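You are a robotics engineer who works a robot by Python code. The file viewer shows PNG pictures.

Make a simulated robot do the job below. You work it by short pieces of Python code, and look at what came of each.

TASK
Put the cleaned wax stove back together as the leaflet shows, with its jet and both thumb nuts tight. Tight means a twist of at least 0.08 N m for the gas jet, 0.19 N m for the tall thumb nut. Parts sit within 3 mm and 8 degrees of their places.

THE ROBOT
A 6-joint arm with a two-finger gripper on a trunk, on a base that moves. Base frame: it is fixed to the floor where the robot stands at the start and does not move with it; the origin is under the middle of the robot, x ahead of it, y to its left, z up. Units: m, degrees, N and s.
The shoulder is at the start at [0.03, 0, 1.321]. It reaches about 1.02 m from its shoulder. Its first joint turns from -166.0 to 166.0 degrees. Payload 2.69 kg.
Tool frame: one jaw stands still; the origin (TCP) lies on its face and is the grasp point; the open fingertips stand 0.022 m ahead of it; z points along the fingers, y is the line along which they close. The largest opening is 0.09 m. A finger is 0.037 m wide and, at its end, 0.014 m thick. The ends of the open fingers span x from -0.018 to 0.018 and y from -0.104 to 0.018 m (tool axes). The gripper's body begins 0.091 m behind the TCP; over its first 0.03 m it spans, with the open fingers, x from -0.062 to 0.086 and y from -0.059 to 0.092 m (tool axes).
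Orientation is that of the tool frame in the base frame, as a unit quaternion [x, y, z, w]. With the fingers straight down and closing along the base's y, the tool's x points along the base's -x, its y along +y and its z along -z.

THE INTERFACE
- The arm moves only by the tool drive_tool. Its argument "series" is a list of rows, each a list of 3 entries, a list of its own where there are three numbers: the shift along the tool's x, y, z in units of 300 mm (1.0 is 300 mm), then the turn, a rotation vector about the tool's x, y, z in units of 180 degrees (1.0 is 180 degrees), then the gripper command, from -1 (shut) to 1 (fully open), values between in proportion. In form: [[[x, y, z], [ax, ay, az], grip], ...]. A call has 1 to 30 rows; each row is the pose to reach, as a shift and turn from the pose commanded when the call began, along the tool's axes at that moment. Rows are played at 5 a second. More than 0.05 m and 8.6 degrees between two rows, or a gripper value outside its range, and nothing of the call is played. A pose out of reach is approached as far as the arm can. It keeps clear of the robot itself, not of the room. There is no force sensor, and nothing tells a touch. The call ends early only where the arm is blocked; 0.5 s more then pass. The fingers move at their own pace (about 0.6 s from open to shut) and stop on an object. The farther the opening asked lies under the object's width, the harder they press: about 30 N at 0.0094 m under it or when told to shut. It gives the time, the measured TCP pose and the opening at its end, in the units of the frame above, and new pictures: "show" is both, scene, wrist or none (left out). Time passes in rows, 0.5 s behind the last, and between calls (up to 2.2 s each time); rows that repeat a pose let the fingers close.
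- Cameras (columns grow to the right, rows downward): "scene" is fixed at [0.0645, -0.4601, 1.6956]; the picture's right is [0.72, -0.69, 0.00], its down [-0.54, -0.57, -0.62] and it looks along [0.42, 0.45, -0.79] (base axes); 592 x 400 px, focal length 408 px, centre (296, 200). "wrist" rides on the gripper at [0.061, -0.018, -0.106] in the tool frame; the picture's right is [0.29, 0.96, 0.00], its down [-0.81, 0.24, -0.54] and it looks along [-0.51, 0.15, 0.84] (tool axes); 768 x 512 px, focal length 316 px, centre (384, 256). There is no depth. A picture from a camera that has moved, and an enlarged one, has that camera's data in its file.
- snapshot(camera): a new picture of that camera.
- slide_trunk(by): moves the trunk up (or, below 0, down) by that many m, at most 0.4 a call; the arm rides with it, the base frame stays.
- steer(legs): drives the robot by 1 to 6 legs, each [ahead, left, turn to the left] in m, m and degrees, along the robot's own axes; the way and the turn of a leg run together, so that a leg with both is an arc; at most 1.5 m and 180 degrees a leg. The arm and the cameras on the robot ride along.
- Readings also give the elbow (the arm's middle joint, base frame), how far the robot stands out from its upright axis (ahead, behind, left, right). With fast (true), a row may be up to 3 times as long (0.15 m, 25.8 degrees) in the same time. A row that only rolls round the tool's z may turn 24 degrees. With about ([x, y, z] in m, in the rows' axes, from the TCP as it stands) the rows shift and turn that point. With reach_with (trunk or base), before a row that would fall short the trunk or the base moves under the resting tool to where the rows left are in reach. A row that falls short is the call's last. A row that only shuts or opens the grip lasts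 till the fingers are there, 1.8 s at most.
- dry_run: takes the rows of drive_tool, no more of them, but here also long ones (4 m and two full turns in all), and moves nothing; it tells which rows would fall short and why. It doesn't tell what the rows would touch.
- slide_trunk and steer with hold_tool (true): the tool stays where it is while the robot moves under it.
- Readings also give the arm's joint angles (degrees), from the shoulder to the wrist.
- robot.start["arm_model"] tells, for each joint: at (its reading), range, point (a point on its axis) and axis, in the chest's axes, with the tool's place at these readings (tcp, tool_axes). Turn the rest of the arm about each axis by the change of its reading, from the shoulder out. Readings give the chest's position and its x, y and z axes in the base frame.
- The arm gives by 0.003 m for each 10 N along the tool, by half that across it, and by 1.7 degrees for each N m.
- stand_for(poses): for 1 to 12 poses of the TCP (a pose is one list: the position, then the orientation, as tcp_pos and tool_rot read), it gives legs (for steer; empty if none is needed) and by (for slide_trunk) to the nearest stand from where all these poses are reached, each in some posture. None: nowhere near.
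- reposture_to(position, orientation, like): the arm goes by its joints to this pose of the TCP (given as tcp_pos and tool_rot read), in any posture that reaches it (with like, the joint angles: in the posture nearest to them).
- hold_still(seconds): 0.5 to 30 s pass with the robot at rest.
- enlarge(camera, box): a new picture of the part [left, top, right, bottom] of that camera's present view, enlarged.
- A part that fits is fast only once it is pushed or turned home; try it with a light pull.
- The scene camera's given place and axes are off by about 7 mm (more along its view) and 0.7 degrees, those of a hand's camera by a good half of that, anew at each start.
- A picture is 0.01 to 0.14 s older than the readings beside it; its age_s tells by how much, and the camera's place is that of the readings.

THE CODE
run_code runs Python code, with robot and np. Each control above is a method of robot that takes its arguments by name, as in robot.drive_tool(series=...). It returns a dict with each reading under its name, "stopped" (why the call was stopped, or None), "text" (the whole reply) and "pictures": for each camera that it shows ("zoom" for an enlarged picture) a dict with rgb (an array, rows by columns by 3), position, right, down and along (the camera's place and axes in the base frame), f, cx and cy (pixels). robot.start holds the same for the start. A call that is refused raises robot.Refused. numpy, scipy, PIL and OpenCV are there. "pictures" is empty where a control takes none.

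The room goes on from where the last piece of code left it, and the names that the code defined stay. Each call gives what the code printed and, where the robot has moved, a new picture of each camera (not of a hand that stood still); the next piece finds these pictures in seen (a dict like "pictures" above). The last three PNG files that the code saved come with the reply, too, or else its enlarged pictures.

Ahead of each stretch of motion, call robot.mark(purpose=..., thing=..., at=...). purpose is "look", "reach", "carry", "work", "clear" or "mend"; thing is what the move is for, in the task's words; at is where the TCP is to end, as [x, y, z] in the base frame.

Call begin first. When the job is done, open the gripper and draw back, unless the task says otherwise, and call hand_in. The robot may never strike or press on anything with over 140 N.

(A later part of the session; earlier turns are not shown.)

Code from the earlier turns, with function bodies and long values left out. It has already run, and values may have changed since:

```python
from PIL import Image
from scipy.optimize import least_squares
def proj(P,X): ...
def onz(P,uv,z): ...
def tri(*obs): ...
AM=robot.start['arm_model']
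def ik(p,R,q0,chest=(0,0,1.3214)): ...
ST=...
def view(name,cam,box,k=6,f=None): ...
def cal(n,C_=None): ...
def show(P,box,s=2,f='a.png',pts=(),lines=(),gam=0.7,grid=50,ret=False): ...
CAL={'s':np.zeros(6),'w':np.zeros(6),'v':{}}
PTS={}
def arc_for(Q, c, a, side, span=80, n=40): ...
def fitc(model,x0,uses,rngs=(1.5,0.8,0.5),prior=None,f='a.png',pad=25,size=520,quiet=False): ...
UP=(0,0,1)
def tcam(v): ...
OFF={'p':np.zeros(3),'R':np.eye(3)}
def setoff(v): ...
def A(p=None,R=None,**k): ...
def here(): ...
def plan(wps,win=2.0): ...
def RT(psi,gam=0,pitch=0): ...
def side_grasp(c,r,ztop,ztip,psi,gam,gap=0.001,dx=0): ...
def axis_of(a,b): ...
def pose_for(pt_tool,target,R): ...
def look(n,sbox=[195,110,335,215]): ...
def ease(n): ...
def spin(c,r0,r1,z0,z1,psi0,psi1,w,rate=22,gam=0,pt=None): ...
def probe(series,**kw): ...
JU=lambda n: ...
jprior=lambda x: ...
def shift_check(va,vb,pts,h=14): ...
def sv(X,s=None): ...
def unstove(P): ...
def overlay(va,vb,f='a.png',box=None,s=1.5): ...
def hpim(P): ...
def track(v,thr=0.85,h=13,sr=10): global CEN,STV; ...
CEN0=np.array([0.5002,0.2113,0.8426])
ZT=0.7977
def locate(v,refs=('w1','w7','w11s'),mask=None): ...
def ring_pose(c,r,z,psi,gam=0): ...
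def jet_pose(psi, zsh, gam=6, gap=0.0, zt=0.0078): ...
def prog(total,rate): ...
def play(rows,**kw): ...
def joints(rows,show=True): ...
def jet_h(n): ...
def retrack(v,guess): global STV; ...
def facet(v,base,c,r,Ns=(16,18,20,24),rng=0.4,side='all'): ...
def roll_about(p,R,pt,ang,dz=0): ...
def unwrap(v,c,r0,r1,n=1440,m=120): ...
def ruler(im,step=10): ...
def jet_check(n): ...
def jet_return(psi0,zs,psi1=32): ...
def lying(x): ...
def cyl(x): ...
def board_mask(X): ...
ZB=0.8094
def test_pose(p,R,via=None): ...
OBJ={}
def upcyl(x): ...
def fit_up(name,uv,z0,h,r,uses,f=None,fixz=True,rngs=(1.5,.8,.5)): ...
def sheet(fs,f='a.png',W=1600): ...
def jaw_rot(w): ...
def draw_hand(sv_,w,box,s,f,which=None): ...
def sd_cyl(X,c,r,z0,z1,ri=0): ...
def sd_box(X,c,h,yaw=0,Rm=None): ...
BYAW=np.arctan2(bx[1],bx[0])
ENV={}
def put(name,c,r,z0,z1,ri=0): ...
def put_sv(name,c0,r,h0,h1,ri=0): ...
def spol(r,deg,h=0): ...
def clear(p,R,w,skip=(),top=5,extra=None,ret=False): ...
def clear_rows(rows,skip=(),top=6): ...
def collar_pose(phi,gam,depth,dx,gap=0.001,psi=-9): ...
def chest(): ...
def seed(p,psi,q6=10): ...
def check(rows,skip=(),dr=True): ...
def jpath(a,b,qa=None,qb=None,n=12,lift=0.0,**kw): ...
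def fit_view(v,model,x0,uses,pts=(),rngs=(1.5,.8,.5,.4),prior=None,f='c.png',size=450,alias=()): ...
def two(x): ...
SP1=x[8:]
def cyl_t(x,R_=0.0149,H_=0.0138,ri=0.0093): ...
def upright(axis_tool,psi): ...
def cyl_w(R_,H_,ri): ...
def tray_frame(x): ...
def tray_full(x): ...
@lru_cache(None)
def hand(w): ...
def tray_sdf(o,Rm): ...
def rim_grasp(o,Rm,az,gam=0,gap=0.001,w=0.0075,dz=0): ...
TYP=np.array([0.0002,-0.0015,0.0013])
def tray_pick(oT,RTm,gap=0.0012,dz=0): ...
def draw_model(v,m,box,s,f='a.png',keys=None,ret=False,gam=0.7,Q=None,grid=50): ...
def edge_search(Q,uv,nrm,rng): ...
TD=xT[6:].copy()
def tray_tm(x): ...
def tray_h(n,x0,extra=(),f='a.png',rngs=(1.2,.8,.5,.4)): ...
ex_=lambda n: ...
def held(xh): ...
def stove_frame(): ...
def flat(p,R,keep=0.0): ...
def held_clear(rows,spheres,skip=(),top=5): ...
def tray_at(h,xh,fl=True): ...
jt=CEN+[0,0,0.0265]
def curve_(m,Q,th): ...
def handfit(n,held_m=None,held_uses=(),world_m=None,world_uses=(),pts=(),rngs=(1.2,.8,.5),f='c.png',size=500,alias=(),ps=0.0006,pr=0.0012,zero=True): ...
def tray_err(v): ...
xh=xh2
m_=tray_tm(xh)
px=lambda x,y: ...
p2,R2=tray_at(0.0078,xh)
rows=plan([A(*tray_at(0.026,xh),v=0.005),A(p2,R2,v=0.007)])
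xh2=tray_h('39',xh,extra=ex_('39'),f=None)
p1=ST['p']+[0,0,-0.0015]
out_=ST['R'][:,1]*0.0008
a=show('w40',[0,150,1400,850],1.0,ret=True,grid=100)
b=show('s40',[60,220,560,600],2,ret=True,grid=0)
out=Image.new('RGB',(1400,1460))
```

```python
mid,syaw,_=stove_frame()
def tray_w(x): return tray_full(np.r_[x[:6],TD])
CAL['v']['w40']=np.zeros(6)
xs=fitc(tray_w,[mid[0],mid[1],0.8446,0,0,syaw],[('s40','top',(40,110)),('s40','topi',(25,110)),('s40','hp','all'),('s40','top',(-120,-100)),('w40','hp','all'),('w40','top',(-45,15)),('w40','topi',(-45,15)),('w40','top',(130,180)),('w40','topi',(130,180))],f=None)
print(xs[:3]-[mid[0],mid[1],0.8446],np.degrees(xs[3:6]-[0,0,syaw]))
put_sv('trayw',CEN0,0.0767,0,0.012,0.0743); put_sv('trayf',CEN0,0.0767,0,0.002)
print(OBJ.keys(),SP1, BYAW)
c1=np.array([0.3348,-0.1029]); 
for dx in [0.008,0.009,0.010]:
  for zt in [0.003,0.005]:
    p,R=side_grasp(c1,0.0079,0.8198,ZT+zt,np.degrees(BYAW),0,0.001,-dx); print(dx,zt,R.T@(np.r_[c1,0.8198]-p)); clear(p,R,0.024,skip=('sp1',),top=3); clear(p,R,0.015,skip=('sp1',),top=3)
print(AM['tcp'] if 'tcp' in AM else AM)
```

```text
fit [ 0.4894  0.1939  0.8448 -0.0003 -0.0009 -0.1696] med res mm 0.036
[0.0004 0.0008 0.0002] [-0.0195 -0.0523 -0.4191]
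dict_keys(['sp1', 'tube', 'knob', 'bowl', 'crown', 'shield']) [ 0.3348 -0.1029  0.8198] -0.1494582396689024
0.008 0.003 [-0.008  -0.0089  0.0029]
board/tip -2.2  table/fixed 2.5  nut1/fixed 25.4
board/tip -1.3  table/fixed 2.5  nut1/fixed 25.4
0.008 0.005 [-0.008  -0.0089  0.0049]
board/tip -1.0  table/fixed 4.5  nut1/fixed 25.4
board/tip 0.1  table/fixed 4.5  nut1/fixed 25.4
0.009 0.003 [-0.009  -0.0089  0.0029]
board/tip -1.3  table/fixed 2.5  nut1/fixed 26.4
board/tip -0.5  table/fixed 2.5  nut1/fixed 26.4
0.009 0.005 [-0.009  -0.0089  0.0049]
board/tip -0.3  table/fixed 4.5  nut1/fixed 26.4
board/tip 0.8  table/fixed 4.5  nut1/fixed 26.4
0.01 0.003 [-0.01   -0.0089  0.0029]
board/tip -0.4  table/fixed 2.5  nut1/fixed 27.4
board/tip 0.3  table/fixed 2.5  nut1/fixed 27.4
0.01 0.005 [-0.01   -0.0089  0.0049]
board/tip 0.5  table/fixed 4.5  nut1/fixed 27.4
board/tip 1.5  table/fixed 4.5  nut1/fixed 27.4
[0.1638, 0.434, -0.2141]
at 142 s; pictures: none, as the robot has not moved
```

```python
def gpose(c,r,zc,psi,gam=0,pitch=0,dx=0,zt=0.008,gap=0.001):
    """upright cylinder: its axis point at height zc lies at tool (dx, -(r+gap), zt)"""
    R=RT(psi,gam,pitch); return pose_for([dx,-(r+gap),zt],[c[0],c[1],zc],R),R
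res=[]
for psi in [-8.5,-12,-15,-18]:
  for dx in [-0.008,-0.009,-0.010]:
    for zc in [0.0175,0.0185]:
      p,R=gpose(c1,0.0079,ZT+zc,psi,dx=dx)
      a=clear(p,R,0.021,skip=('sp1',),ret=True)[0]; b=clear(p,R,0.0145,skip=('sp1',),ret=True)[0]; print(psi,dx,zc,a,b)
sR=sv(PTS['studR'])
for psi in [-15,0,16,30]:
  for dh in [0,0.002,0.004]:
    p,R=gpose(sR,0.0079,0.8448+0.0185+dh,psi,dx=-0.009,gap=0); print(psi,dh,p.round(3),ik(p,R,seed(p,psi),chest())[0].round(0),end=' '); clear(p,R,0.020,top=4)
```

```text
-8.5 -0.008 0.0175 (np.float64(-1.7), 'board', 'tip') (np.float64(-0.9), 'board', 'tip')
-8.5 -0.008 0.0185 (np.float64(-1.1), 'board', 'tip') (np.float64(-0.2), 'board', 'tip')
-8.5 -0.009 0.0175 (np.float64(-0.9), 'board', 'tip') (np.float64(-0.1), 'board', 'tip')
-8.5 -0.009 0.0185 (np.float64(-0.3), 'board', 'tip') (np.float64(0.5), 'board', 'tip')
-8.5 -0.01 0.0175 (np.float64(-0.0), 'board', 'tip') (np.float64(0.7), 'board', 'tip')
-8.5 -0.01 0.0185 (np.float64(0.5), 'board', 'tip') (np.float64(1.3), 'board', 'tip')
-12 -0.008 0.0175 (np.float64(-0.5), 'board', 'tip') (np.float64(-0.1), 'board', 'tip')
-12 -0.008 0.0185 (np.float64(-0.0), 'board', 'fixed') (np.float64(-0.0), 'board', 'fixed')
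-12 -0.009 0.0175 (np.float64(0.4), 'board', 'tip') (np.float64(0.7), 'board', 'tip')
-12 -0.009 0.0185 (np.float64(0.9), 'board', 'tip') (np.float64(0.9), 'board', 'fixed')
-12 -0.01 0.0175 (np.float64(1.3), 'board', 'tip') (np.float64(1.5), 'board', 'tip')
-12 -0.01 0.0185 (np.float64(1.7), 'board', 'tip') (np.float64(1.9), 'board', 'fixed')
-15 -0.008 0.0175 (np.float64(-1.1), 'board', 'fixed') (np.float64(-1.1), 'board', 'fixed')
-15 -0.008 0.0185 (np.float64(-1.1), 'board', 'fixed') (np.float64(-1.1), 'board', 'fixed')
-15 -0.009 0.0175 (np.float64(-0.1), 'board', 'fixed') (np.float64(-0.1), 'board', 'fixed')
-15 -0.009 0.0185 (np.float64(-0.1), 'board', 'fixed') (np.float64(-0.1), 'board', 'fixed')
-15 -0.01 0.0175 (np.float64(0.9), 'board', 'fixed') (np.float64(0.9), 'board', 'fixed')
-15 -0.01 0.0185 (np.float64(0.9), 'board', 'fixed') (np.float64(0.9), 'board', 'fixed')
-18 -0.008 0.0175 (np.float64(-2.0), 'board', 'fixed') (np.float64(-2.0), 'board', 'fixed')
-18 -0.008 0.0185 (np.float64(-2.0), 'board', 'fixed') (np.float64(-2.0), 'board', 'fixed')
-18 -0.009 0.0175 (np.float64(-1.0), 'board', 'fixed') (np.float64(-1.0), 'board', 'fixed')
-18 -0.009 0.0185 (np.float64(-1.0), 'board', 'fixed') (np.float64(-1.0), 'board', 'fixed')
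-18 -0.01 0.0175 (np.float64(-0.1), 'board', 'fixed') (np.float64(-0.1), 'board', 'fixed')
-18 -0.01 0.0185 (np.float64(-0.1), 'board', 'fixed') (np.float64(-0.1), 'board', 'fixed')
-15 0 [0.472 0.141 0.871] [-18.  61.   0. 112.  -1.   7.  33.] trayw/edge 1.0  trayf/fixed 4.2  studR/fixed 4.5  stove/fixed 6.2
-15 0.002 [0.472 0.141 0.873] [-18.  61.   0. 112.  -1.   7.  33.] trayw/edge 2.4  studR/fixed 4.5  trayf/fixed 6.2  stove/fixed 8.2
-15 0.004 [0.472 0.141 0.875] [-18.  61.   0. 112.  -1.   7.  33.] trayw/edge 4.0  studR/fixed 4.5  trayf/fixed 8.2  stove/fixed 10.2
0 0 [0.47  0.139 0.871] [-17.  61.   0. 112.  -1.   7.  18.] trayw/edge 1.2  trayf/fixed 4.2  studR/fixed 4.5  stove/fixed 6.2
0 0.002 [0.47  0.139 0.873] [-17.  61.   0. 112.  -1.   7.  18.] trayw/edge 2.6  studR/fixed 4.5  trayf/fixed 6.2  stove/fixed 8.2
0 0.004 [0.47  0.139 0.875] [-17.  61.   0. 112.  -1.   7.  18.] trayw/edge 4.1  studR/fixed 4.5  trayf/fixed 8.2  stove/fixed 10.2
16 0 [0.468 0.136 0.871] [-17.  61.   0. 112.  -1.   6.   2.] trayw/edge 0.3  trayf/fixed 4.2  studR/fixed 4.5  stove/fixed 6.2
16 0.002 [0.468 0.136 0.873] [-17.  61.   0. 113.  -1.   7.   2.] trayw/edge 1.9  studR/fixed 4.5  trayf/fixed 6.2  stove/fixed 8.2
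16 0.004 [0.468 0.136 0.875] [-17.  61.   0. 113.  -1.   7.   2.] trayw/fixed 2.3  studR/fixed 4.5  trayf/fixed 8.2  stove/fixed 10.2
30 0 [0.467 0.133 0.871] [-17.  61.   0. 113.  -1.   6. -12.] trayw/fixed -3.2  trayf/fixed 4.2  studR/fixed 4.5  stove/fixed 6.2
30 0.002 [0.467 0.133 0.873] [-17.  61.   0. 113.  -1.   6. -12.] trayw/fixed -3.2  studR/fixed 4.5  trayf/fixed 6.2  stove/fixed 8.2
30 0.004 [0.467 0.133 0.875] [-17.  61.   0. 113.  -1.   6. -12.] trayw/fixed -1.8  studR/fixed 4.5  trayf/fixed 8.2  stove/fixed 10.2
at 142 s; pictures: none, as the robot has not moved
```

```python
OFF['p']=TYP.copy(); OFF['R']=np.eye(3)
pg,Rg=gpose(c1,0.0079,ZT+0.0185,-12,dx=-0.0095,gap=0.0015)
up=dict(p=ST['p']+[0,0,0.046],v=0.02)
rows=plan([up,A([0.40,0.04,0.92],RT(70),w=0.021),A(pg+[0,0,0.05],RT(-8),w=0.021),A(pg+[0,0,0.026],Rg,v=0.015)],win=2.5)
check(rows); print(joints(rows,False).round(0)[:8])
```

```text
26 rows; q min [ -18.   53.    0.  116.  -21.  -17. -124.] max [ 17.  64.   0. 135.   9.   5.  -6.] end [ 17.  64.   0. 133.   0. -17.  -6.] max step [ 3.  2.  0.  1. 30.  2. 24.] err 0.0
path: trayw/fixed -1.1 @0  sock2/fixed 2.2 @0  trayf/fixed 2.4 @0  studR/tip 4.1 @0  stove/fixed 4.3 @0  sp1/fixed 7.2 @25
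every row is in reach
[[ -18.   61.    0.  116.   -2.    3. -124.]
 [ -18.   59.    0.  117.   -2.    4. -124.]
 [ -18.   57.    0.  118.   -1.    5. -124.]
 [ -17.   55.    0.  120.   -1.    5. -121.]
 [ -16.   55.    0.  121.   -1.    5. -115.]
 [ -15.   54.    0.  122.   -1.    4. -108.]
 [ -14.   54.    0.  123.   -2.    3. -101.]
 [ -13.   54.    0.  125.   -2.    2.  -94.]]
at 142 s; pictures: scene, wrist
```

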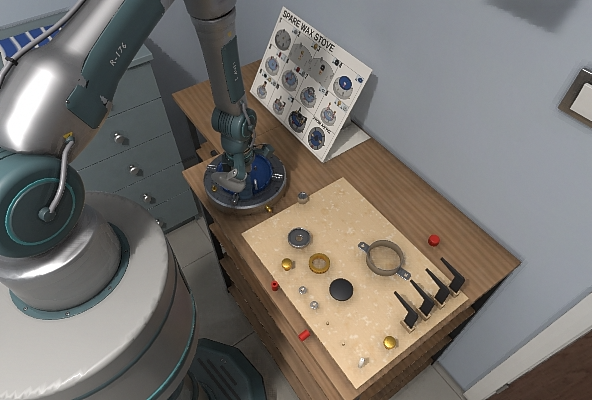

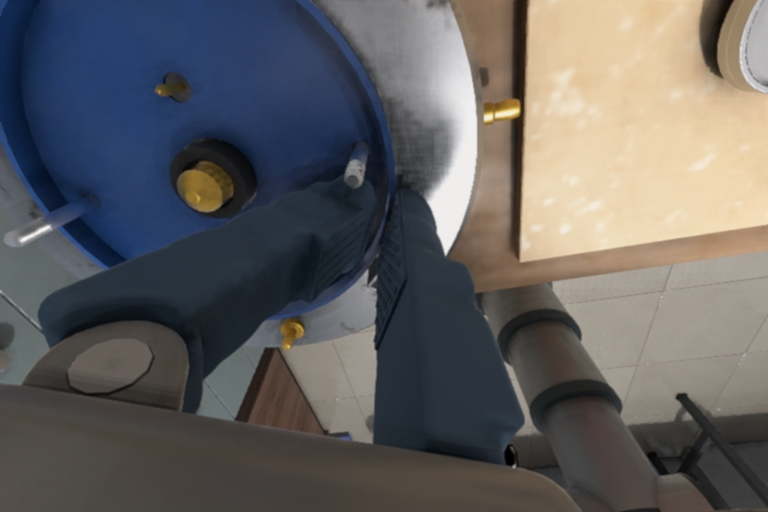

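```python
o_=ST['R'][:,1]*0.001
rows=plan([dict(p=ST['p']+o_+[0,0,0.006],v=0.008),dict(p=ST['p']+o_+[0,0,0.046],v=0.02),A([0.40,0.04,0.92],RT(70),w=0.021),A(pg+[0,0,0.05],RT(-8),w=0.021),A(pg+[0,0,0.026],Rg,v=0.015)],win=2.5)
robot.mark(purpose='reach',thing='spacer',at=[float(v) for v in pg])
play(rows); look('41',[230,230,340,350])
CAL['v']['w41']=np.zeros(6)
spm=cyl_w(0.0079,0.022,0.0036)
a=draw_model('w41',spm([*c1,0.8198,0,0]),[0,0,2304,1536],0.6,'a.png',grid=200); show('s41',[0,0,660,720],1.4,'b.png')
```

```text
t 148.7 tcp [ 0.3276 -0.0927  0.8487] yaw -11.8 open 0.0209 | meas-cmd mm [ 0.3 -2.5 -0.2] deg [ 0.22 -0.14  0.18] q [17.5, 64.9, 0.0, 132.8, -1.1, -17.8, -4.8]
at 149 s; pictures: scene, wrist, a.png, b.png
```

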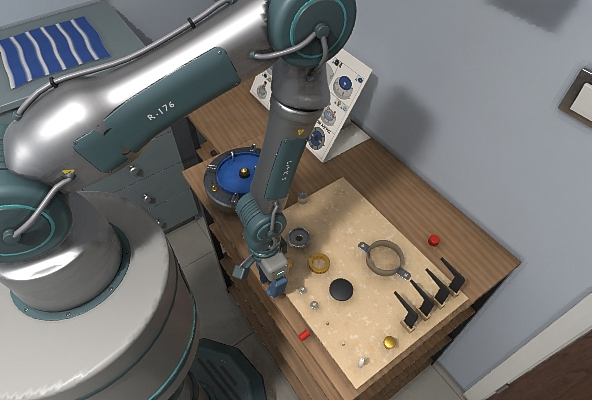

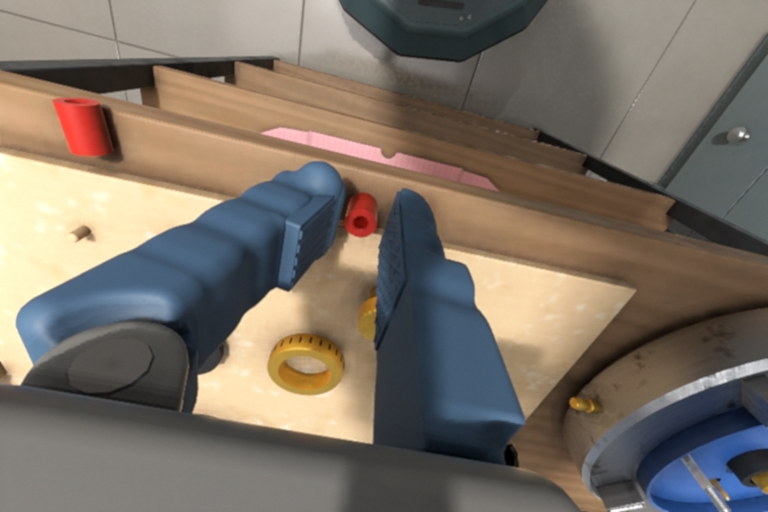

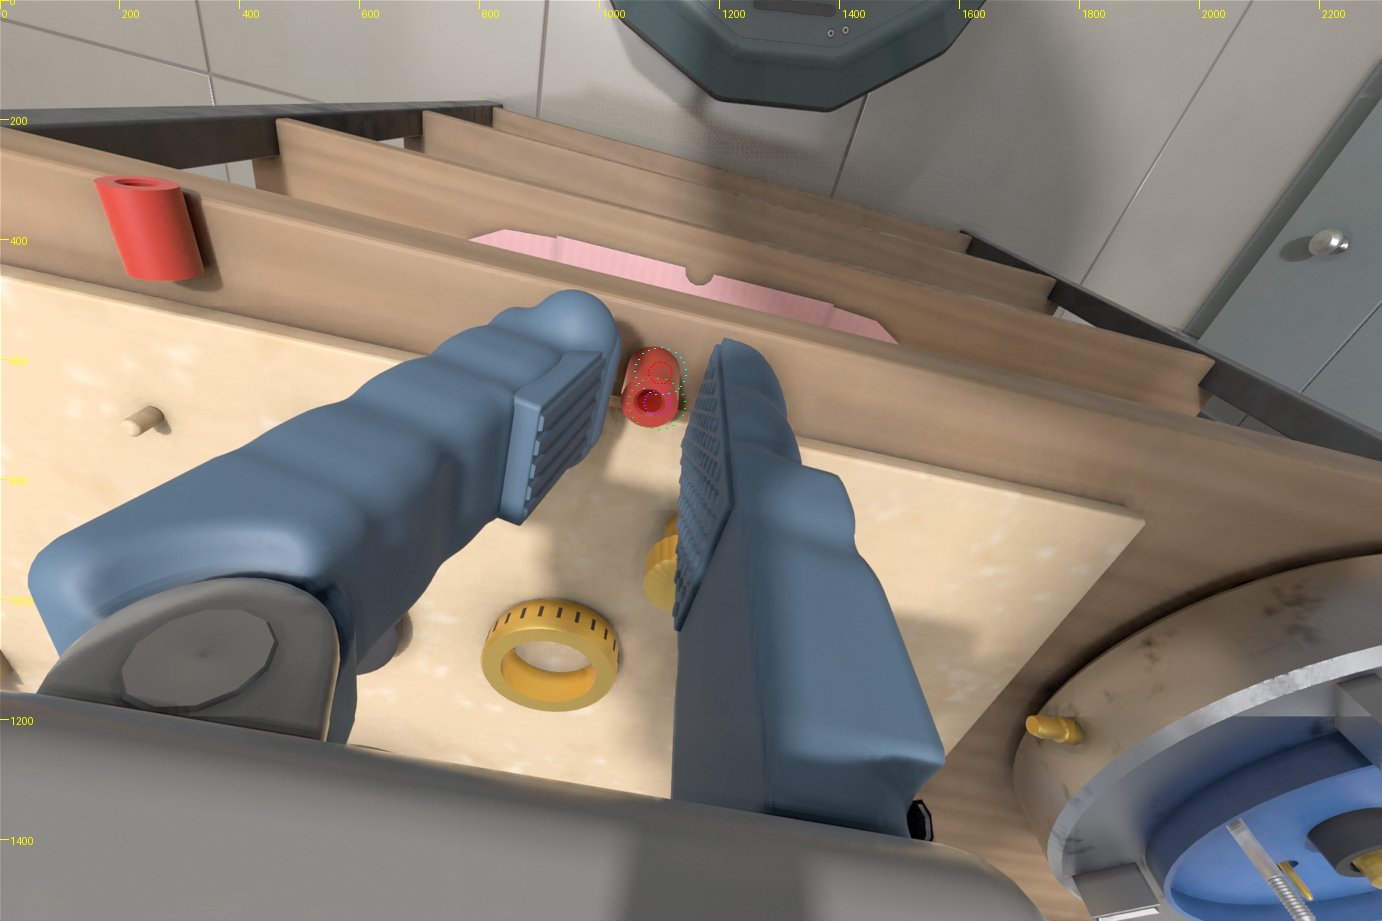

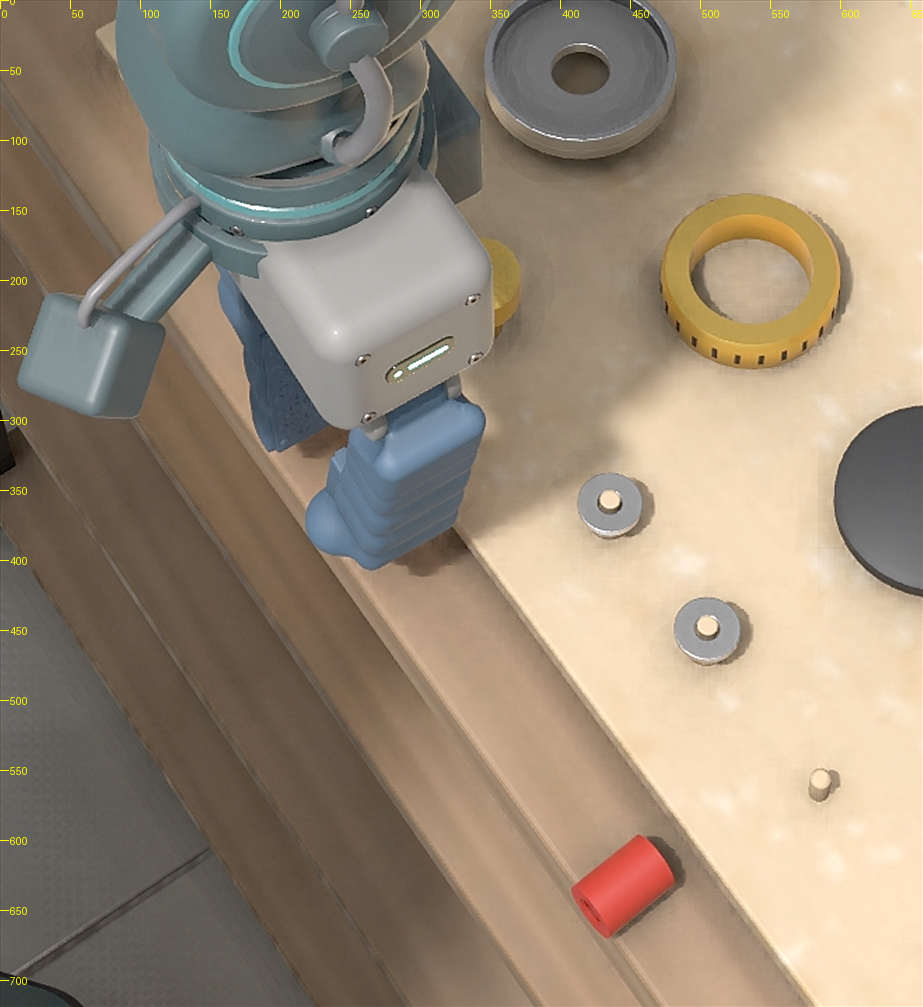

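```python
def sp_both(x):
    m={}
    for k,v in cyl([x[0],x[1],ZT+x[2],0,0,x[3],x[2],x[4]]).items(): m[k]=v
    a=np.array([-np.cos(x[7]),-np.sin(x[7]),0]); c=np.array([x[5],x[6],ZT+x[3]+x[8]])
    m['e0']=(c+a*x[2]/2,x[3],a); m['e0i']=(c+a*x[2]/2,x[4],a); m['e1']=(c-a*x[2]/2,x[3],a); m['s2']=(None,c-a*x[2]/2,c+a*x[2]/2,x[3])
    m['be']=(None,np.r_[0.371-0.0679*0.45,0.0664-0.4517*0.45,ZB],np.r_[0.371-0.0679*0.75,0.0664-0.4517*0.75,ZB],0)
    return m
e0=tri((cal('w41'),(230,304)),(cal('s41'),(421,648))); print(e0)
x0=[*c1,0.022,0.0079,0.0042,e0[0][0]+0.011,e0[0][1]+0.0,0.0,0]
a=draw_model('w41',sp_both(x0),[100,220,420,540],2.5,ret=True); b=draw_model('s41',sp_both(x0),[380,570,510,700],6.15,ret=True)
out=Image.new('RGB',(1600,800)); out.paste(a,(0,0)); out.paste(b,(800,0)); out.save('a.png')
view('z41','wrist',[335,185,395,245],6); show('z41',[0,0,360,360],2.5,'b.png')
```

```text
(array([ 0.2923, -0.2327,  0.8076]), [0.51, 0.51])
at 149 s; pictures: a.png, b.png
```

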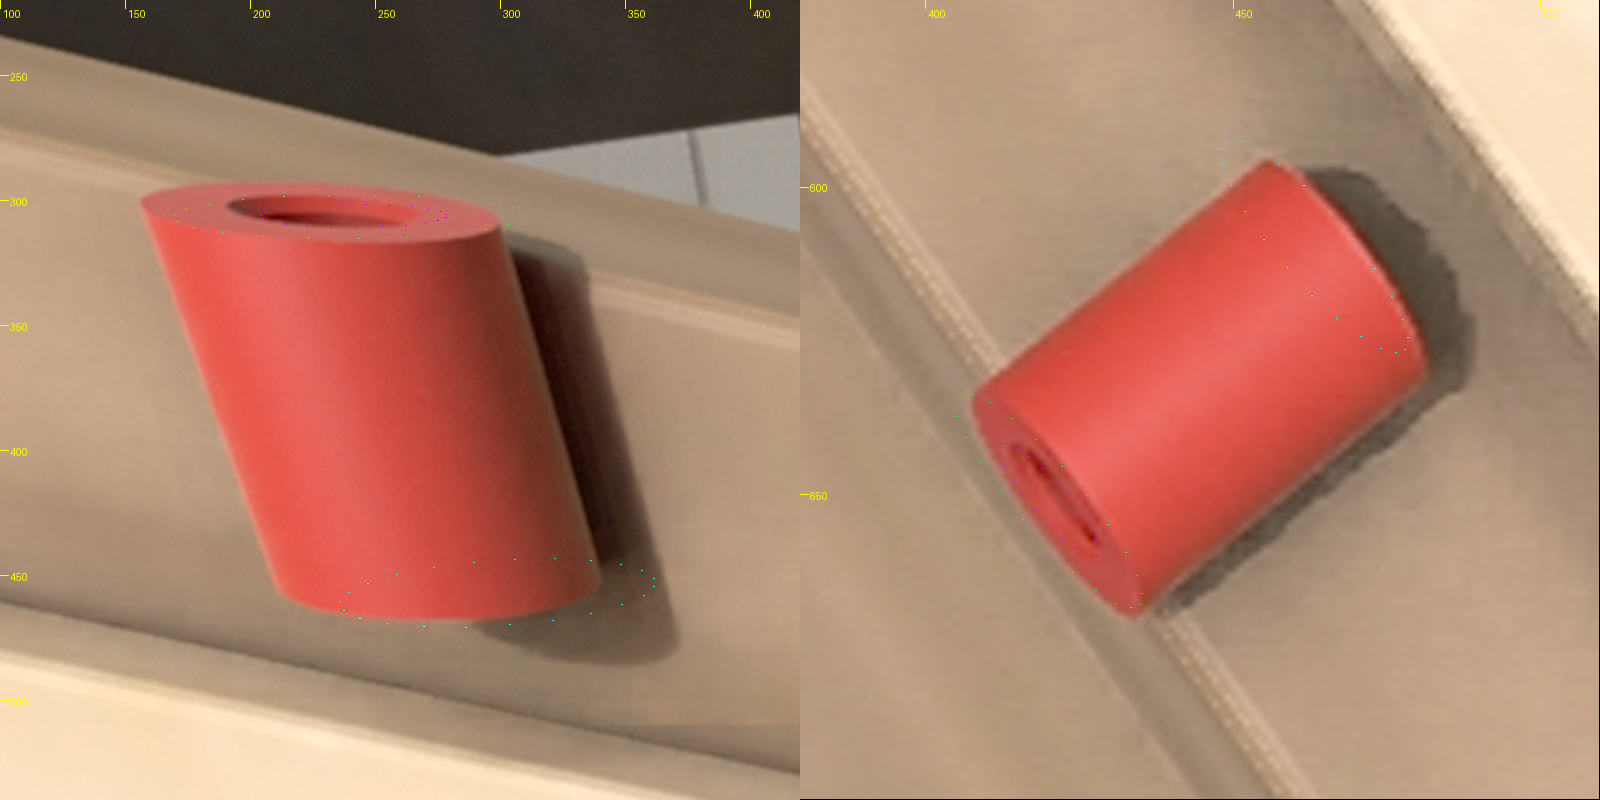

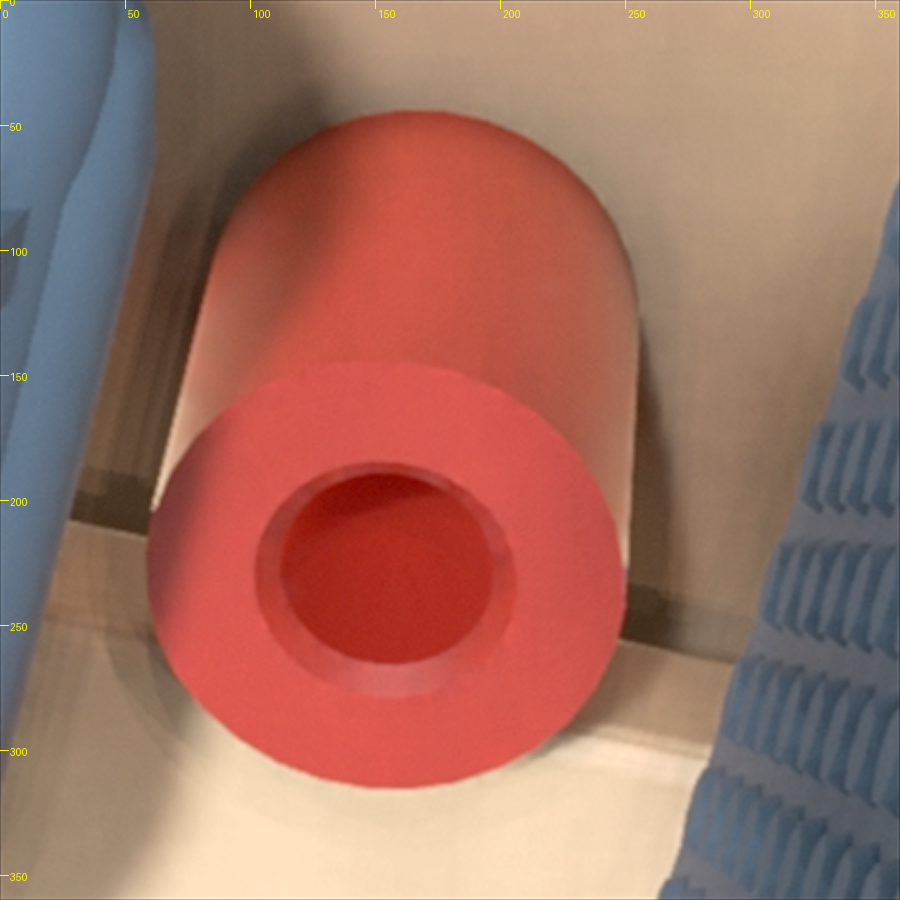

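```python
x0=[*c1,0.022,0.0079,0.00435,0.3035,-0.2345,np.radians(-5),0]
us=[('m1','top','all'),('m1','in','all'),('m1','side','all'),('m1','bot','near'),('w41','top','all'),('w41','in','all'),('w41','bot','near'),('w41','side','all'),
    ('w41','e0','all'),('w41','e0i','all'),('w41','s2','all'),('w41','e1','near'),('s41','e0','all'),('s41','s2','all'),('s41','e1','near')]
CAL['v']['w41']=np.r_[0,0.001,0,0,0,0]
xs2=fit_view('w41',sp_both,x0,us,rngs=(2,1.2,.8,.5,.4),prior=lambda x:[x[8]/0.0005],size=530)
c1=xs2[:2]; pg,Rg=gpose(c1,xs2[3],ZT+0.0185,-12,dx=-0.0095,gap=0.001); print(pg,here()[0])
Q=cal('w41'); print('board corner',onz(Q,(1906,868),ZB),'edge',onz(Q,(0,461),ZB),onz(Q,(1400,744),ZB),onz(Q,(1150,699),ZB))
```

```text
fit [ 0.3348 -0.1029  0.0217  0.008   0.0034  0.3039 -0.2337 -0.0609 -0.0018] res 0.042 dv [ 2.91  2.12 -1.88] [ 0.01  2.26 -0.34]
OFF [ 3.48 -0.36 -2.25] [ 0.31  2.22 -0.07]
[ 0.3273 -0.0921  0.8242] [ 0.3307 -0.0906  0.8467]
board corner [0.3692 0.0606 0.8094] edge [ 0.3177 -0.2732  0.8094] [ 0.3497 -0.0447  0.8094] [ 0.3443 -0.091   0.8094]
at 149 s; pictures: c.png
```

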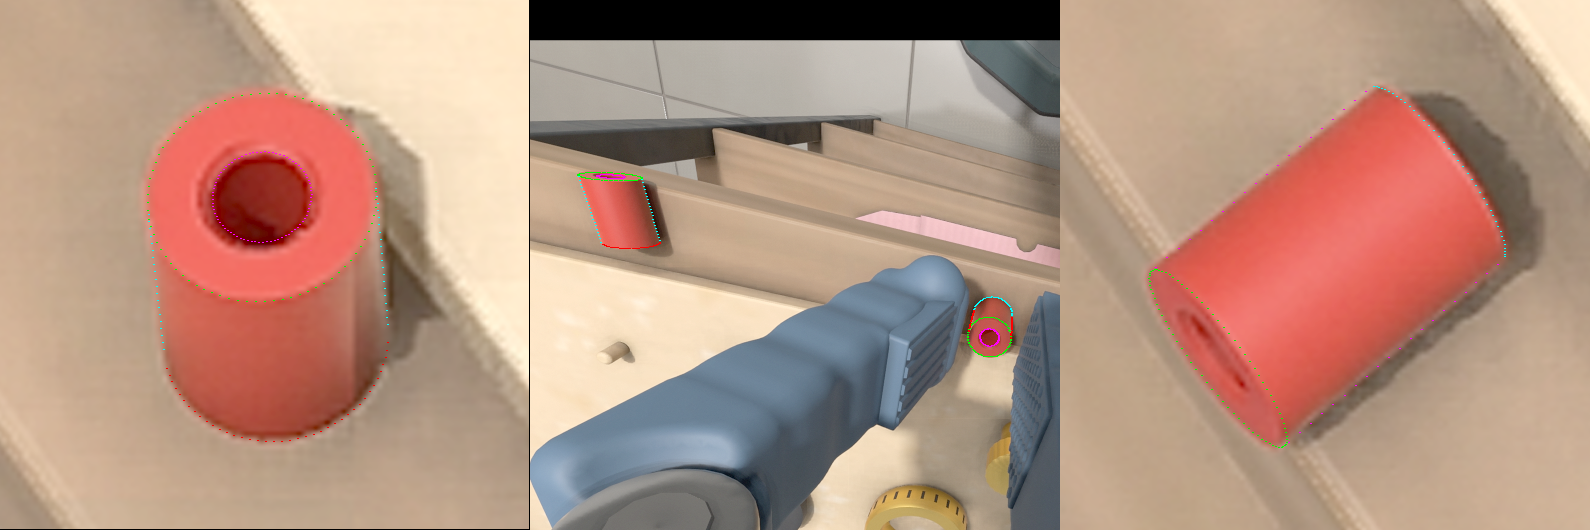

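```python
def gfit(model,x0,uses,n=None,pts=(),rngs=(1.5,.8,.5,.4),prior=None,f='c.png',size=450,ps=0.0008,pr=0.0015,sig=0.3,alias=(),dv0=None,off=True,gam=0.6):
    """model(x)->curves (world, or tool frame for views written 't:name'); wrist view 'w'+n gets a pose error; pts: (view, point or f(x), uv)"""
    x=np.array(x0,float); k=len(x); v='w'+n if n else None; dv=np.zeros(6) if dv0 is None else np.array(dv0,float)
    al=set(alias)|({v} if v else set())
    def setdv(dv):
        for a in al: CAL['v'][a]=dv
    def cam(vv):
        return tcam(vv[2:]) if vv.startswith('t:') else cal(vv)
    names=list(dict.fromkeys([u[0] for u in uses]+[p_[0] for p_ in pts])); data=[]
    for rg in rngs:
        setdv(dv); Cq={a:cam(a) for a in names}; m=model(x); data=[]
        for vv,nm,side in uses:
            Q=Cq[vv]; mm=m[nm]
            if mm[0] is None: t=1+np.linspace(0.02,0.98,20); th={'L':-t,'R':t}.get(side,np.r_[t,-t]); c_=np.array(mm[1])
            else: th=arc_for(Q,mm[0],mm[2],side); c_=np.array(mm[0])
            uv=curve_(mm,Q,th); tg=curve_(mm,Q,th+1e-3)-uv; tg/=np.linalg.norm(tg,axis=1)[:,None]; nr=np.stack([tg[:,1],-tg[:,0]],1)
            sc=Q['f']/((c_-Q['position'])@Q['along'])/1000
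            e,g=edge_search(Q,uv,nr,max(rg*sc,1.5)); data.append((vv,nm,th,e,nr,np.clip(g/np.percentile(g,60),0,1),sc))
        def res(y,raw=False):
            setdv(y[k:] if v else dv); Cq={a:cam(a) for a in names}; m=model(y[:k])
            r=np.concatenate([((curve_(m[nm],Cq[vv],th)-e)*nr).sum(1)*w/sc for vv,nm,th,e,nr,w,sc in data]+[np.zeros(0)])
            if raw: return r
            c=max(0.12,rg*0.3); out=[np.sign(r)*c*np.sqrt(np.log1p((r/c)**2))/sig]
            for vv,X,uv in pts:
                X=X(y[:k]) if callable(X) else X; Q=Cq[vv]; out.append((proj(Q,X)-uv)*((X-Q['position'])@Q['along'])/Q['f']/0.00015)
            if v: out.append(y[k:]/np.r_[[ps]*3,[pr]*3])
            if prior: out.append(np.atleast_1d(prior(y[:k])))
            return np.concatenate(out)
        s=least_squares(res,np.r_[x,dv] if v else x,x_scale=0.001); x=s.x[:k]; dv=s.x[k:] if v else dv
    r=res(s.x,True); Cq={a:cam(a) for a in names}
    print('fit',x.round(4),'res %.3f'%(np.median(np.abs(r)) if len(r) else 0),*(('dv',(dv[:3]*1000).round(2),np.degrees(dv[3:]).round(2)) if v else ()))
    if pts: print('  pts',[np.round((proj(Cq[vv],X(x) if callable(X) else X)-uv)*(((X(x) if callable(X) else X)-Cq[vv]['position'])@Cq[vv]['along'])/Cq[vv]['f']*1000,1).tolist() for vv,X,uv in pts])
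    if f and data:
        m=model(x); ims=[]
        for vv in dict.fromkeys(u[0] for u in uses):
            ls=[curve_(m[nm],Cq[vv],th) for v2,nm,th,e,nr,w,sc in data if v2==vv]; A_=np.vstack(ls); c_=(A_.min(0)+A_.max(0))/2; h=(A_.max(0)-A_.min(0)).max()/2*1.25+10
            ims.append(show(Cq[vv],[c_[0]-h,c_[1]-h,c_[0]+h,c_[1]+h],size/(2*h),lines=ls,grid=0,ret=True,gam=gam))
        out=Image.new('RGB',(size*len(ims),size)); [out.paste(im,(i*size,0)) for i,im in enumerate(ims)]; out.save(f)
    if v and off: setoff(v)
    return x
SPR,SPH,SPC,SPB=0.00795,0.0219,0.00435,0.0035
def tube_m(c,a,R_,H_,rc,rb,ch=0.0009,pre=''):
    """cylinder of centre c and axis a (to its top)"""
    c=np.array(c); t=c+a*H_/2; b=c-a*H_/2
    return {pre+'top':(t,R_,a),pre+'ch':(t,rc,a),pre+'in':(t-a*ch,rb,a),pre+'bot':(b,R_,a),pre+'chb':(b,rc,a),pre+'inb':(b+a*ch,rb,a),pre+'side':(None,b,t,R_)}
def dirv(az,el): return np.array([np.cos(az)*np.cos(el),np.sin(az)*np.cos(el),np.sin(el)])
def sp_both(x):
    return {**tube_m([x[0],x[1],ZT+SPH/2],UP*1.0,SPR,SPH,SPC,SPB),**tube_m(x[2:5],dirv(x[5],x[6]),SPR,SPH,SPC,SPB,pre='l')}
UP=np.array(UP,float)
us=[('m1','top','all'),('m1','side','all'),('m1','bot','near'),('w41','top','all'),('w41','ch','all'),('w41','in','far'),('w41','bot','near'),('w41','side','all'),
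    ('w41','ltop','all'),('w41','lch','all'),('w41','lside','all'),('w41','lbot','near'),('s41','ltop','all'),('s41','lside','all'),('s41','lbot','near')]
xs2=gfit(sp_both,[*c1,0.3035,-0.2340,ZT+0.009,np.radians(175),0.08],us,'41',rngs=(2,1.2,.8,.5,.4),dv0=[0,0.001,0,0,0,0],size=530)
print(np.degrees(xs2[5:]))
Q=cal('w41'); print('board corner',onz(Q,(1906,868),ZB),'edge',onz(Q,(0,461),ZB),onz(Q,(1400,744),ZB),onz(Q,(1150,699),ZB))
```

```text
fit [ 0.3348 -0.1028  0.3038 -0.2339  0.8046  3.0596 -0.003 ] res 0.022 dv [0.36 2.2  0.01] [0.03 0.   0.05]
OFF [ 0.93 -0.28 -0.35] [ 0.33 -0.04  0.32]
[175.3033  -0.1737]
board corner [0.3695 0.0647 0.8094] edge [ 0.3184 -0.2748  0.8094] [ 0.3499 -0.0436  0.8094] [ 0.3446 -0.0907  0.8094]
at 149 s; pictures: c.png
```

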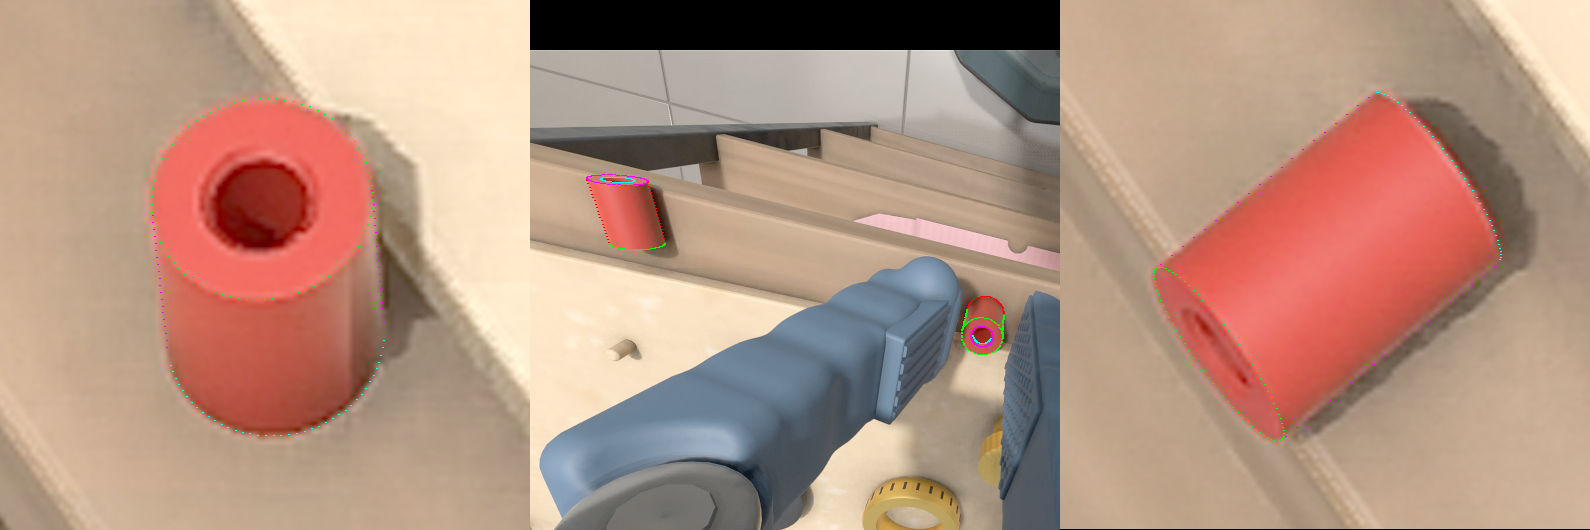

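```python
CAL['v']['z41']=CAL['v']['w41'].copy(); Q=cal('z41')
c1=xs2[:2]; SP2=xs2[2:].copy()
nb=np.array([np.cos(BYAW),np.sin(BYAW),0]); cc=np.r_[c1,0]
for nm,uv,z in [('bottom',(270,259),ZT),('top',(270,297),ZB),('bottom',(40,211),ZT),('top',(40,251),ZB)]:
    X=onz(Q,uv,z); print(nm,X,'dist from spacer axis %.1f'%((X-cc)@nb*1000))
print('model',((np.array([0.371,0.0664,0])-cc)@nb*1000))
# board edge line in the scene view
ls=[proj(cal('s41'),np.array([[*(cc+nb*d+np.array([-nb[1],nb[0],0])*t)[:2],ZB] for t in np.linspace(-0.17,-0.05,60)])) for d in (0.0107,0.0085)]
show('s41',[300,330,560,690],3,'a.png',lines=ls)
```

```text
bottom [ 0.3479 -0.0924  0.7977] dist from spacer axis 11.4
top [ 0.3456 -0.0924  0.8094] dist from spacer axis 9.1
bottom [ 0.3447 -0.1146  0.7977] dist from spacer axis 11.6
top [ 0.3428 -0.1133  0.8094] dist from spacer axis 9.4
model 10.566617668666055
at 149 s; pictures: a.png
```

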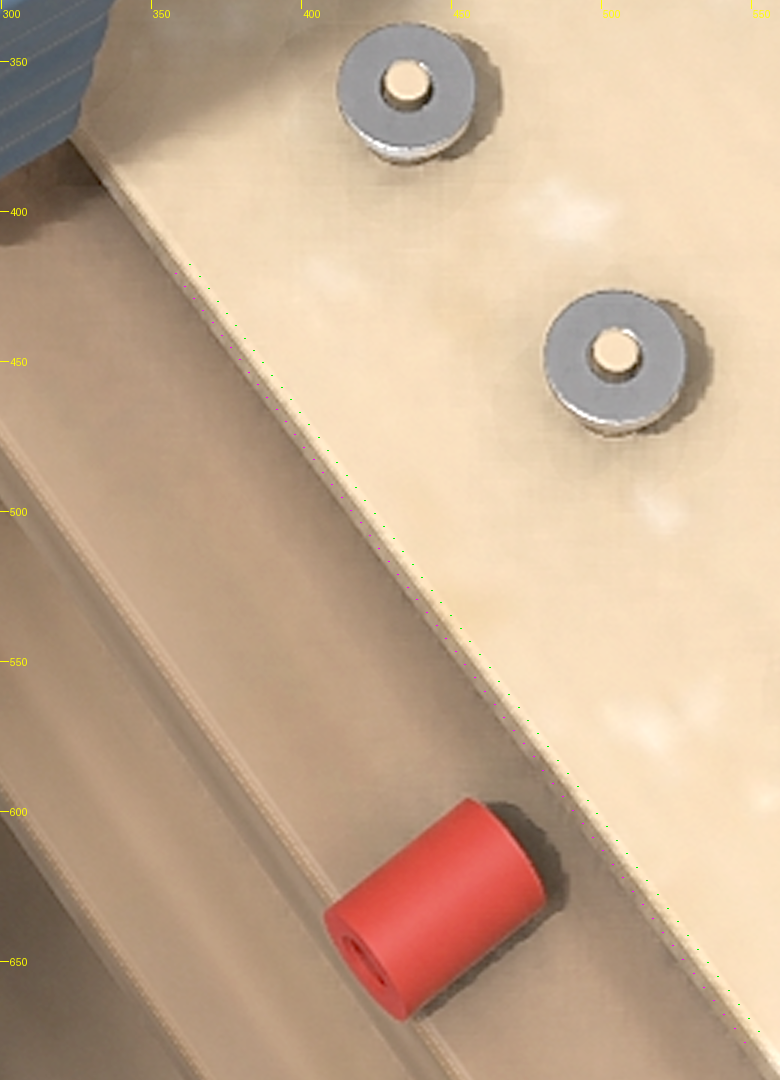

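```python
_board=ENV['board']; ENV['board']=lambda X:np.minimum(_board(X),_board(X+nb*0.0013))
pg,Rg=gpose(c1,SPR,ZT+0.0185,-12,dx=-0.011,gap=0.001); clear(pg,Rg,0.021,skip=('sp1',),top=3); clear(pg,Rg,0.0145,skip=('sp1',),top=3)
rows=plan([A(pg+[0,0,0.016],Rg,v=0.006),A(pg,Rg,v=0.008)]); check(rows,dr=False); play(rows)
look('42',[230,230,340,350])
us=[('m1','top','all'),('m1','side','all'),('m1','bot','near'),('w42','top',(-60,60)),('w42','top','far'),('w42','ch','all'),('w42','bot',(-40,40))]
x_=gfit(sp_both,xs2,us,'42',dv0=CAL['v']['w41'],prior=lambda x:(x-xs2)/0.0002,ps=0.002,size=600)
p,R=cal('w42')['tool']; print('spacer top in tool',(R.T@(np.r_[c1,ZT+SPH]-p)*1000).round(1)); clear(p,R,0.021,top=4)
```

```text
board/tip 1.4  table/fixed 4.0  nut1/fixed 27.2
board/fixed 1.6  table/fixed 4.0  nut1/fixed 27.2
6 rows; q min [ 17.  64.   0. 131.   1. -19.  -6.] max [ 17.  68.   0. 133.   1. -18.  -6.] end [ 17.  68.   0. 131.   1. -19.  -6.] max step [0. 1. 0. 1. 0. 0. 0.] err 0.0
path: sp1/fixed 0.7 @3  board/tip 1.4 @5  table/fixed 4.0 @5  nut1/fixed 25.6 @0  w1/tip 33.6 @2  w2/back 59.1 @5
t 150.2 tcp [ 0.326  -0.0936  0.8242] yaw -12.2 open 0.0209 | meas-cmd mm [ 1.  -2.1 -0.4] deg [ 0.29 -0.38  0.15] q [17.7, 68.9, 0.0, 130.6, -0.4, -19.9, -5.1] 
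fit [ 0.3348 -0.1028  0.3038 -0.2339  0.8046  3.0596 -0.003 ] res 0.017 dv [-0.16  1.71  0.15] [0. 0. 0.]
OFF [ 0.86 -0.25  0.54] [ 0.35 -0.37  0.19]
spacer top in tool [-11.1  -9.    5.5]
sp1/fixed 0.7  board/fixed 1.6  table/fixed 4.9  nut1/fixed 27.2
at 150 s; pictures: scene, wrist, c.png
```

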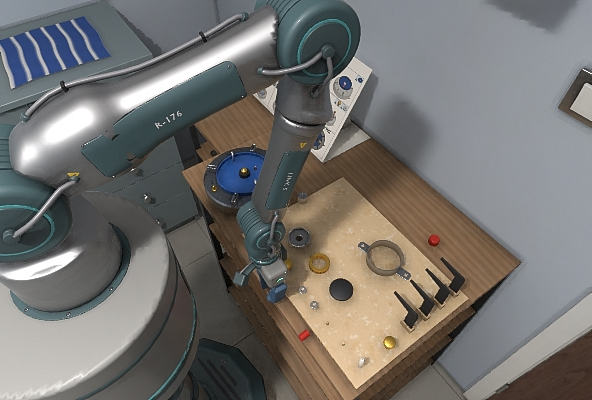

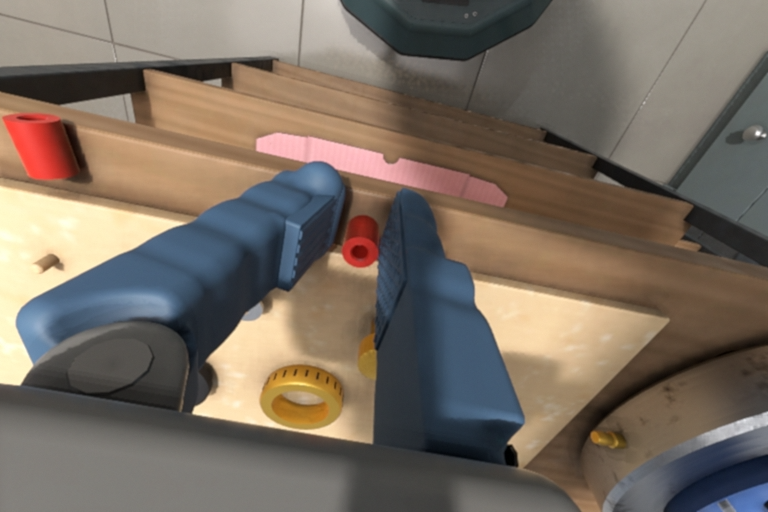

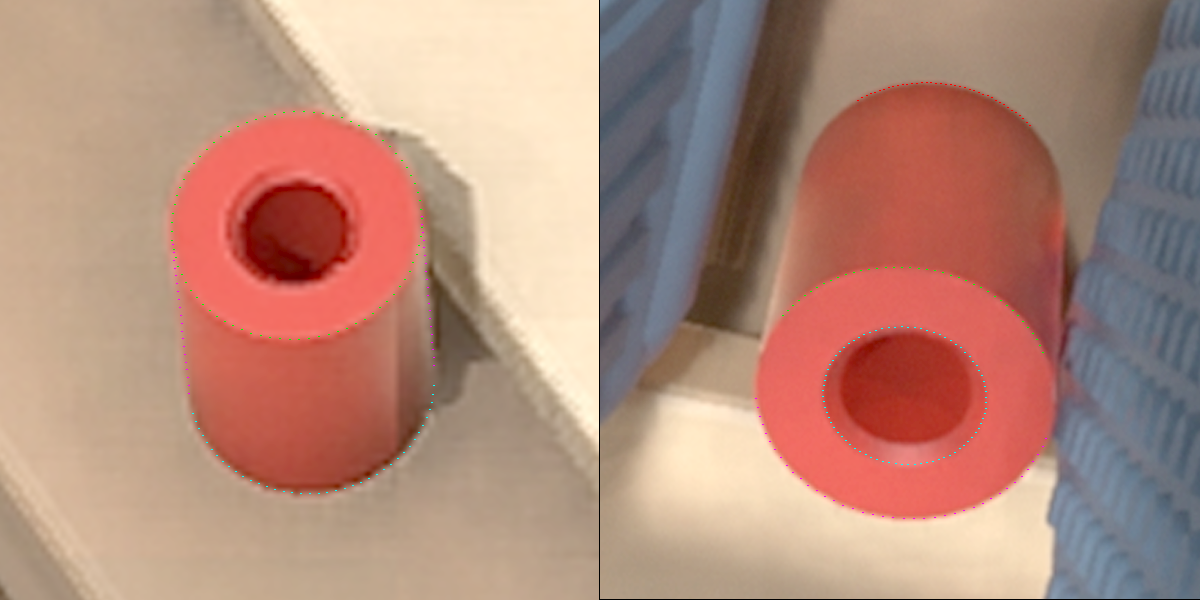

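```python
p1=ST['p']+[0,0,-0.0013]; R1=ST['R']
play([(p1,R1,0.021),(p1,R1,0.0175),(p1,R1,0.014),(p1,R1,0.0105),(p1,R1,0.0105)])
def sp_t(x): return tube_m(x[:3],axis_of(x[3],x[4]),SPR,SPH,SPC,SPB)
print(axis_of(0,0))
look('43',[230,230,340,350])
xh=gfit(sp_t,[-0.011,-0.008,0.0152,0,0],[('t:w43','top',(-60,60)),('t:w43','top','far'),('t:w43','ch','all'),('t:w43','bot',(-40,40)),('t:w43','side','all')],size=700)
```

```text
t 151.6 tcp [ 0.3261 -0.093   0.8229] yaw -12.2 open 0.0141 | meas-cmd mm [ 1.1 -1.5 -0.4] deg [ 0.31 -0.15  0.15] q [17.7, 69.0, 0.0, 130.2, -0.1, -19.4, -5.5] 
[ 0.  0. -1.]
fit [-0.0099 -0.0072  0.015  -0.0003  0.0019] res 0.029
at 152 s; pictures: scene, wrist, c.png
```

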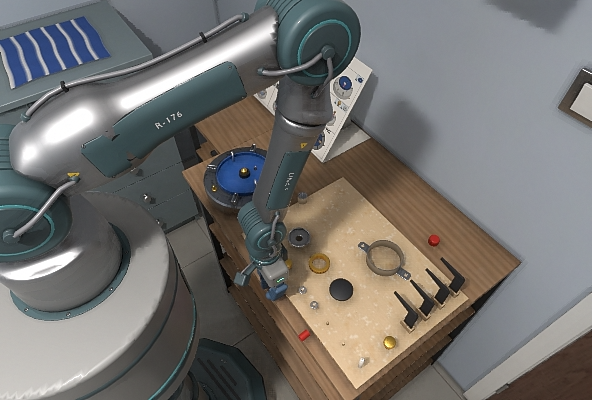

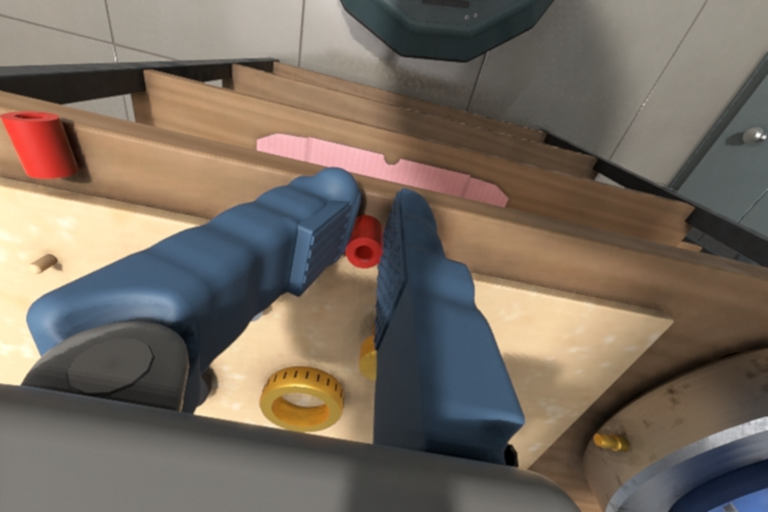

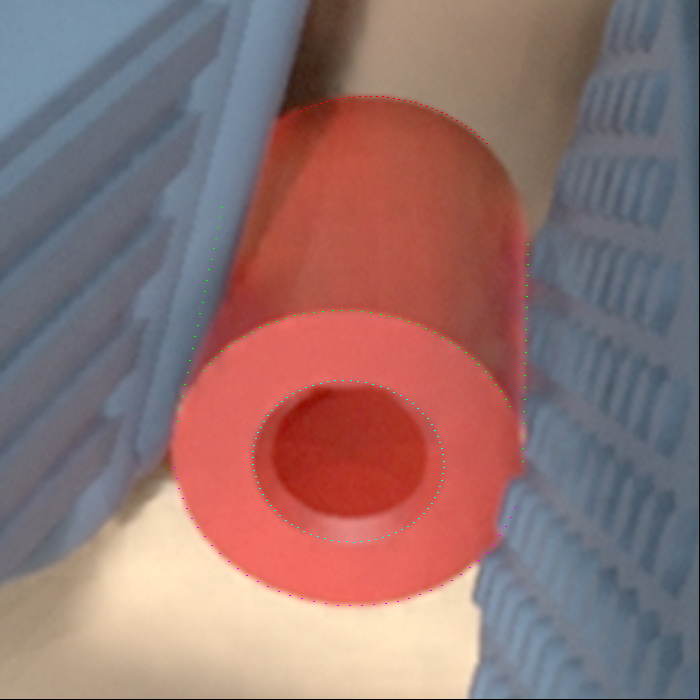

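```python
ENV.pop('sp1',None)
def sp_at(name,h,psi,xh,fl=True):
    """spacer bottom h above the tray floor"""
    s=sv(PTS[name]); a=axis_of(xh[3],xh[4]); R=upright(a,psi); tg=[s[0],s[1],0.8448+h+SPH/2]
    if fl: R=flat(pose_for(xh[:3],tg,R),R)
    return pose_for(xh[:3],tg,R),R
up=dict(p=ST['p']+[-0.001,0,0.022],v=0.012)
OFF['p']=np.array([0.0006,-0.0018,0.0013]); OFF['R']=np.eye(3)
p,R=sp_at('studR',0.0375+0.007,-5,xh); print(p)
rows=plan([up,A([0.345,-0.06,0.90],RT(-10),v=0.035),A(p+[-0.02,-0.03,0.012],R),A(p,R,v=0.015)],win=2.5); check(rows)
HS=np.array([[*(xh[:3]+[0,0,z]),0.008] for z in (-0.008,0,0.008)]); held_clear(rows,HS)
robot.mark(purpose='carry',thing='spacer',at=[float(v) for v in sp_at('studR',0.002,-5,xh)[0]])
play(rows); look('44'); track('s44')
show('w44',[0,0,2304,1536],0.6,'a.png',grid=200); show('s44',[0,0,840,630],1.5,'b.png',grid=100)
```

```text
[0.4696 0.1391 0.9153]
14 rows; q min [-18.  53.   0. 115.  -3. -19.  -6.] max [ 17.  68.   0. 136.   3.  10.  24.] end [-18.  55.   0. 115.  -1.  10.  24.] max step [ 6.  4.  0.  4.  6.  4. 10.] err 0.0
path: board/fixed 1.8 @0  table/fixed 6.7 @0  studR/fixed 11.5 @12  nut1/fixed 23.2 @3  w1/back 37.2 @0  trayw/fixed 40.0 @13
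every row is in reach
held: table -1.8 @0  studR 1.7 @13  board 2.5 @0  nut1 22.6 @3  trayw 31.3 @13
t 155.5 tcp [0.4697 0.1374 0.9154] yaw -5.2 open 0.0141 | meas-cmd mm [ 0.7 -3.5  1.4] deg [ 0.2  -0.18 -0.16] q [-17.4, 55.4, 0.0, 115.5, 1.0, 8.6, 21.5] 
stove shift mm [-10.95 -18.18] turn deg -1.25 27 feat, res 0.16
at 156 s; pictures: scene, wrist, a.png, b.png
```

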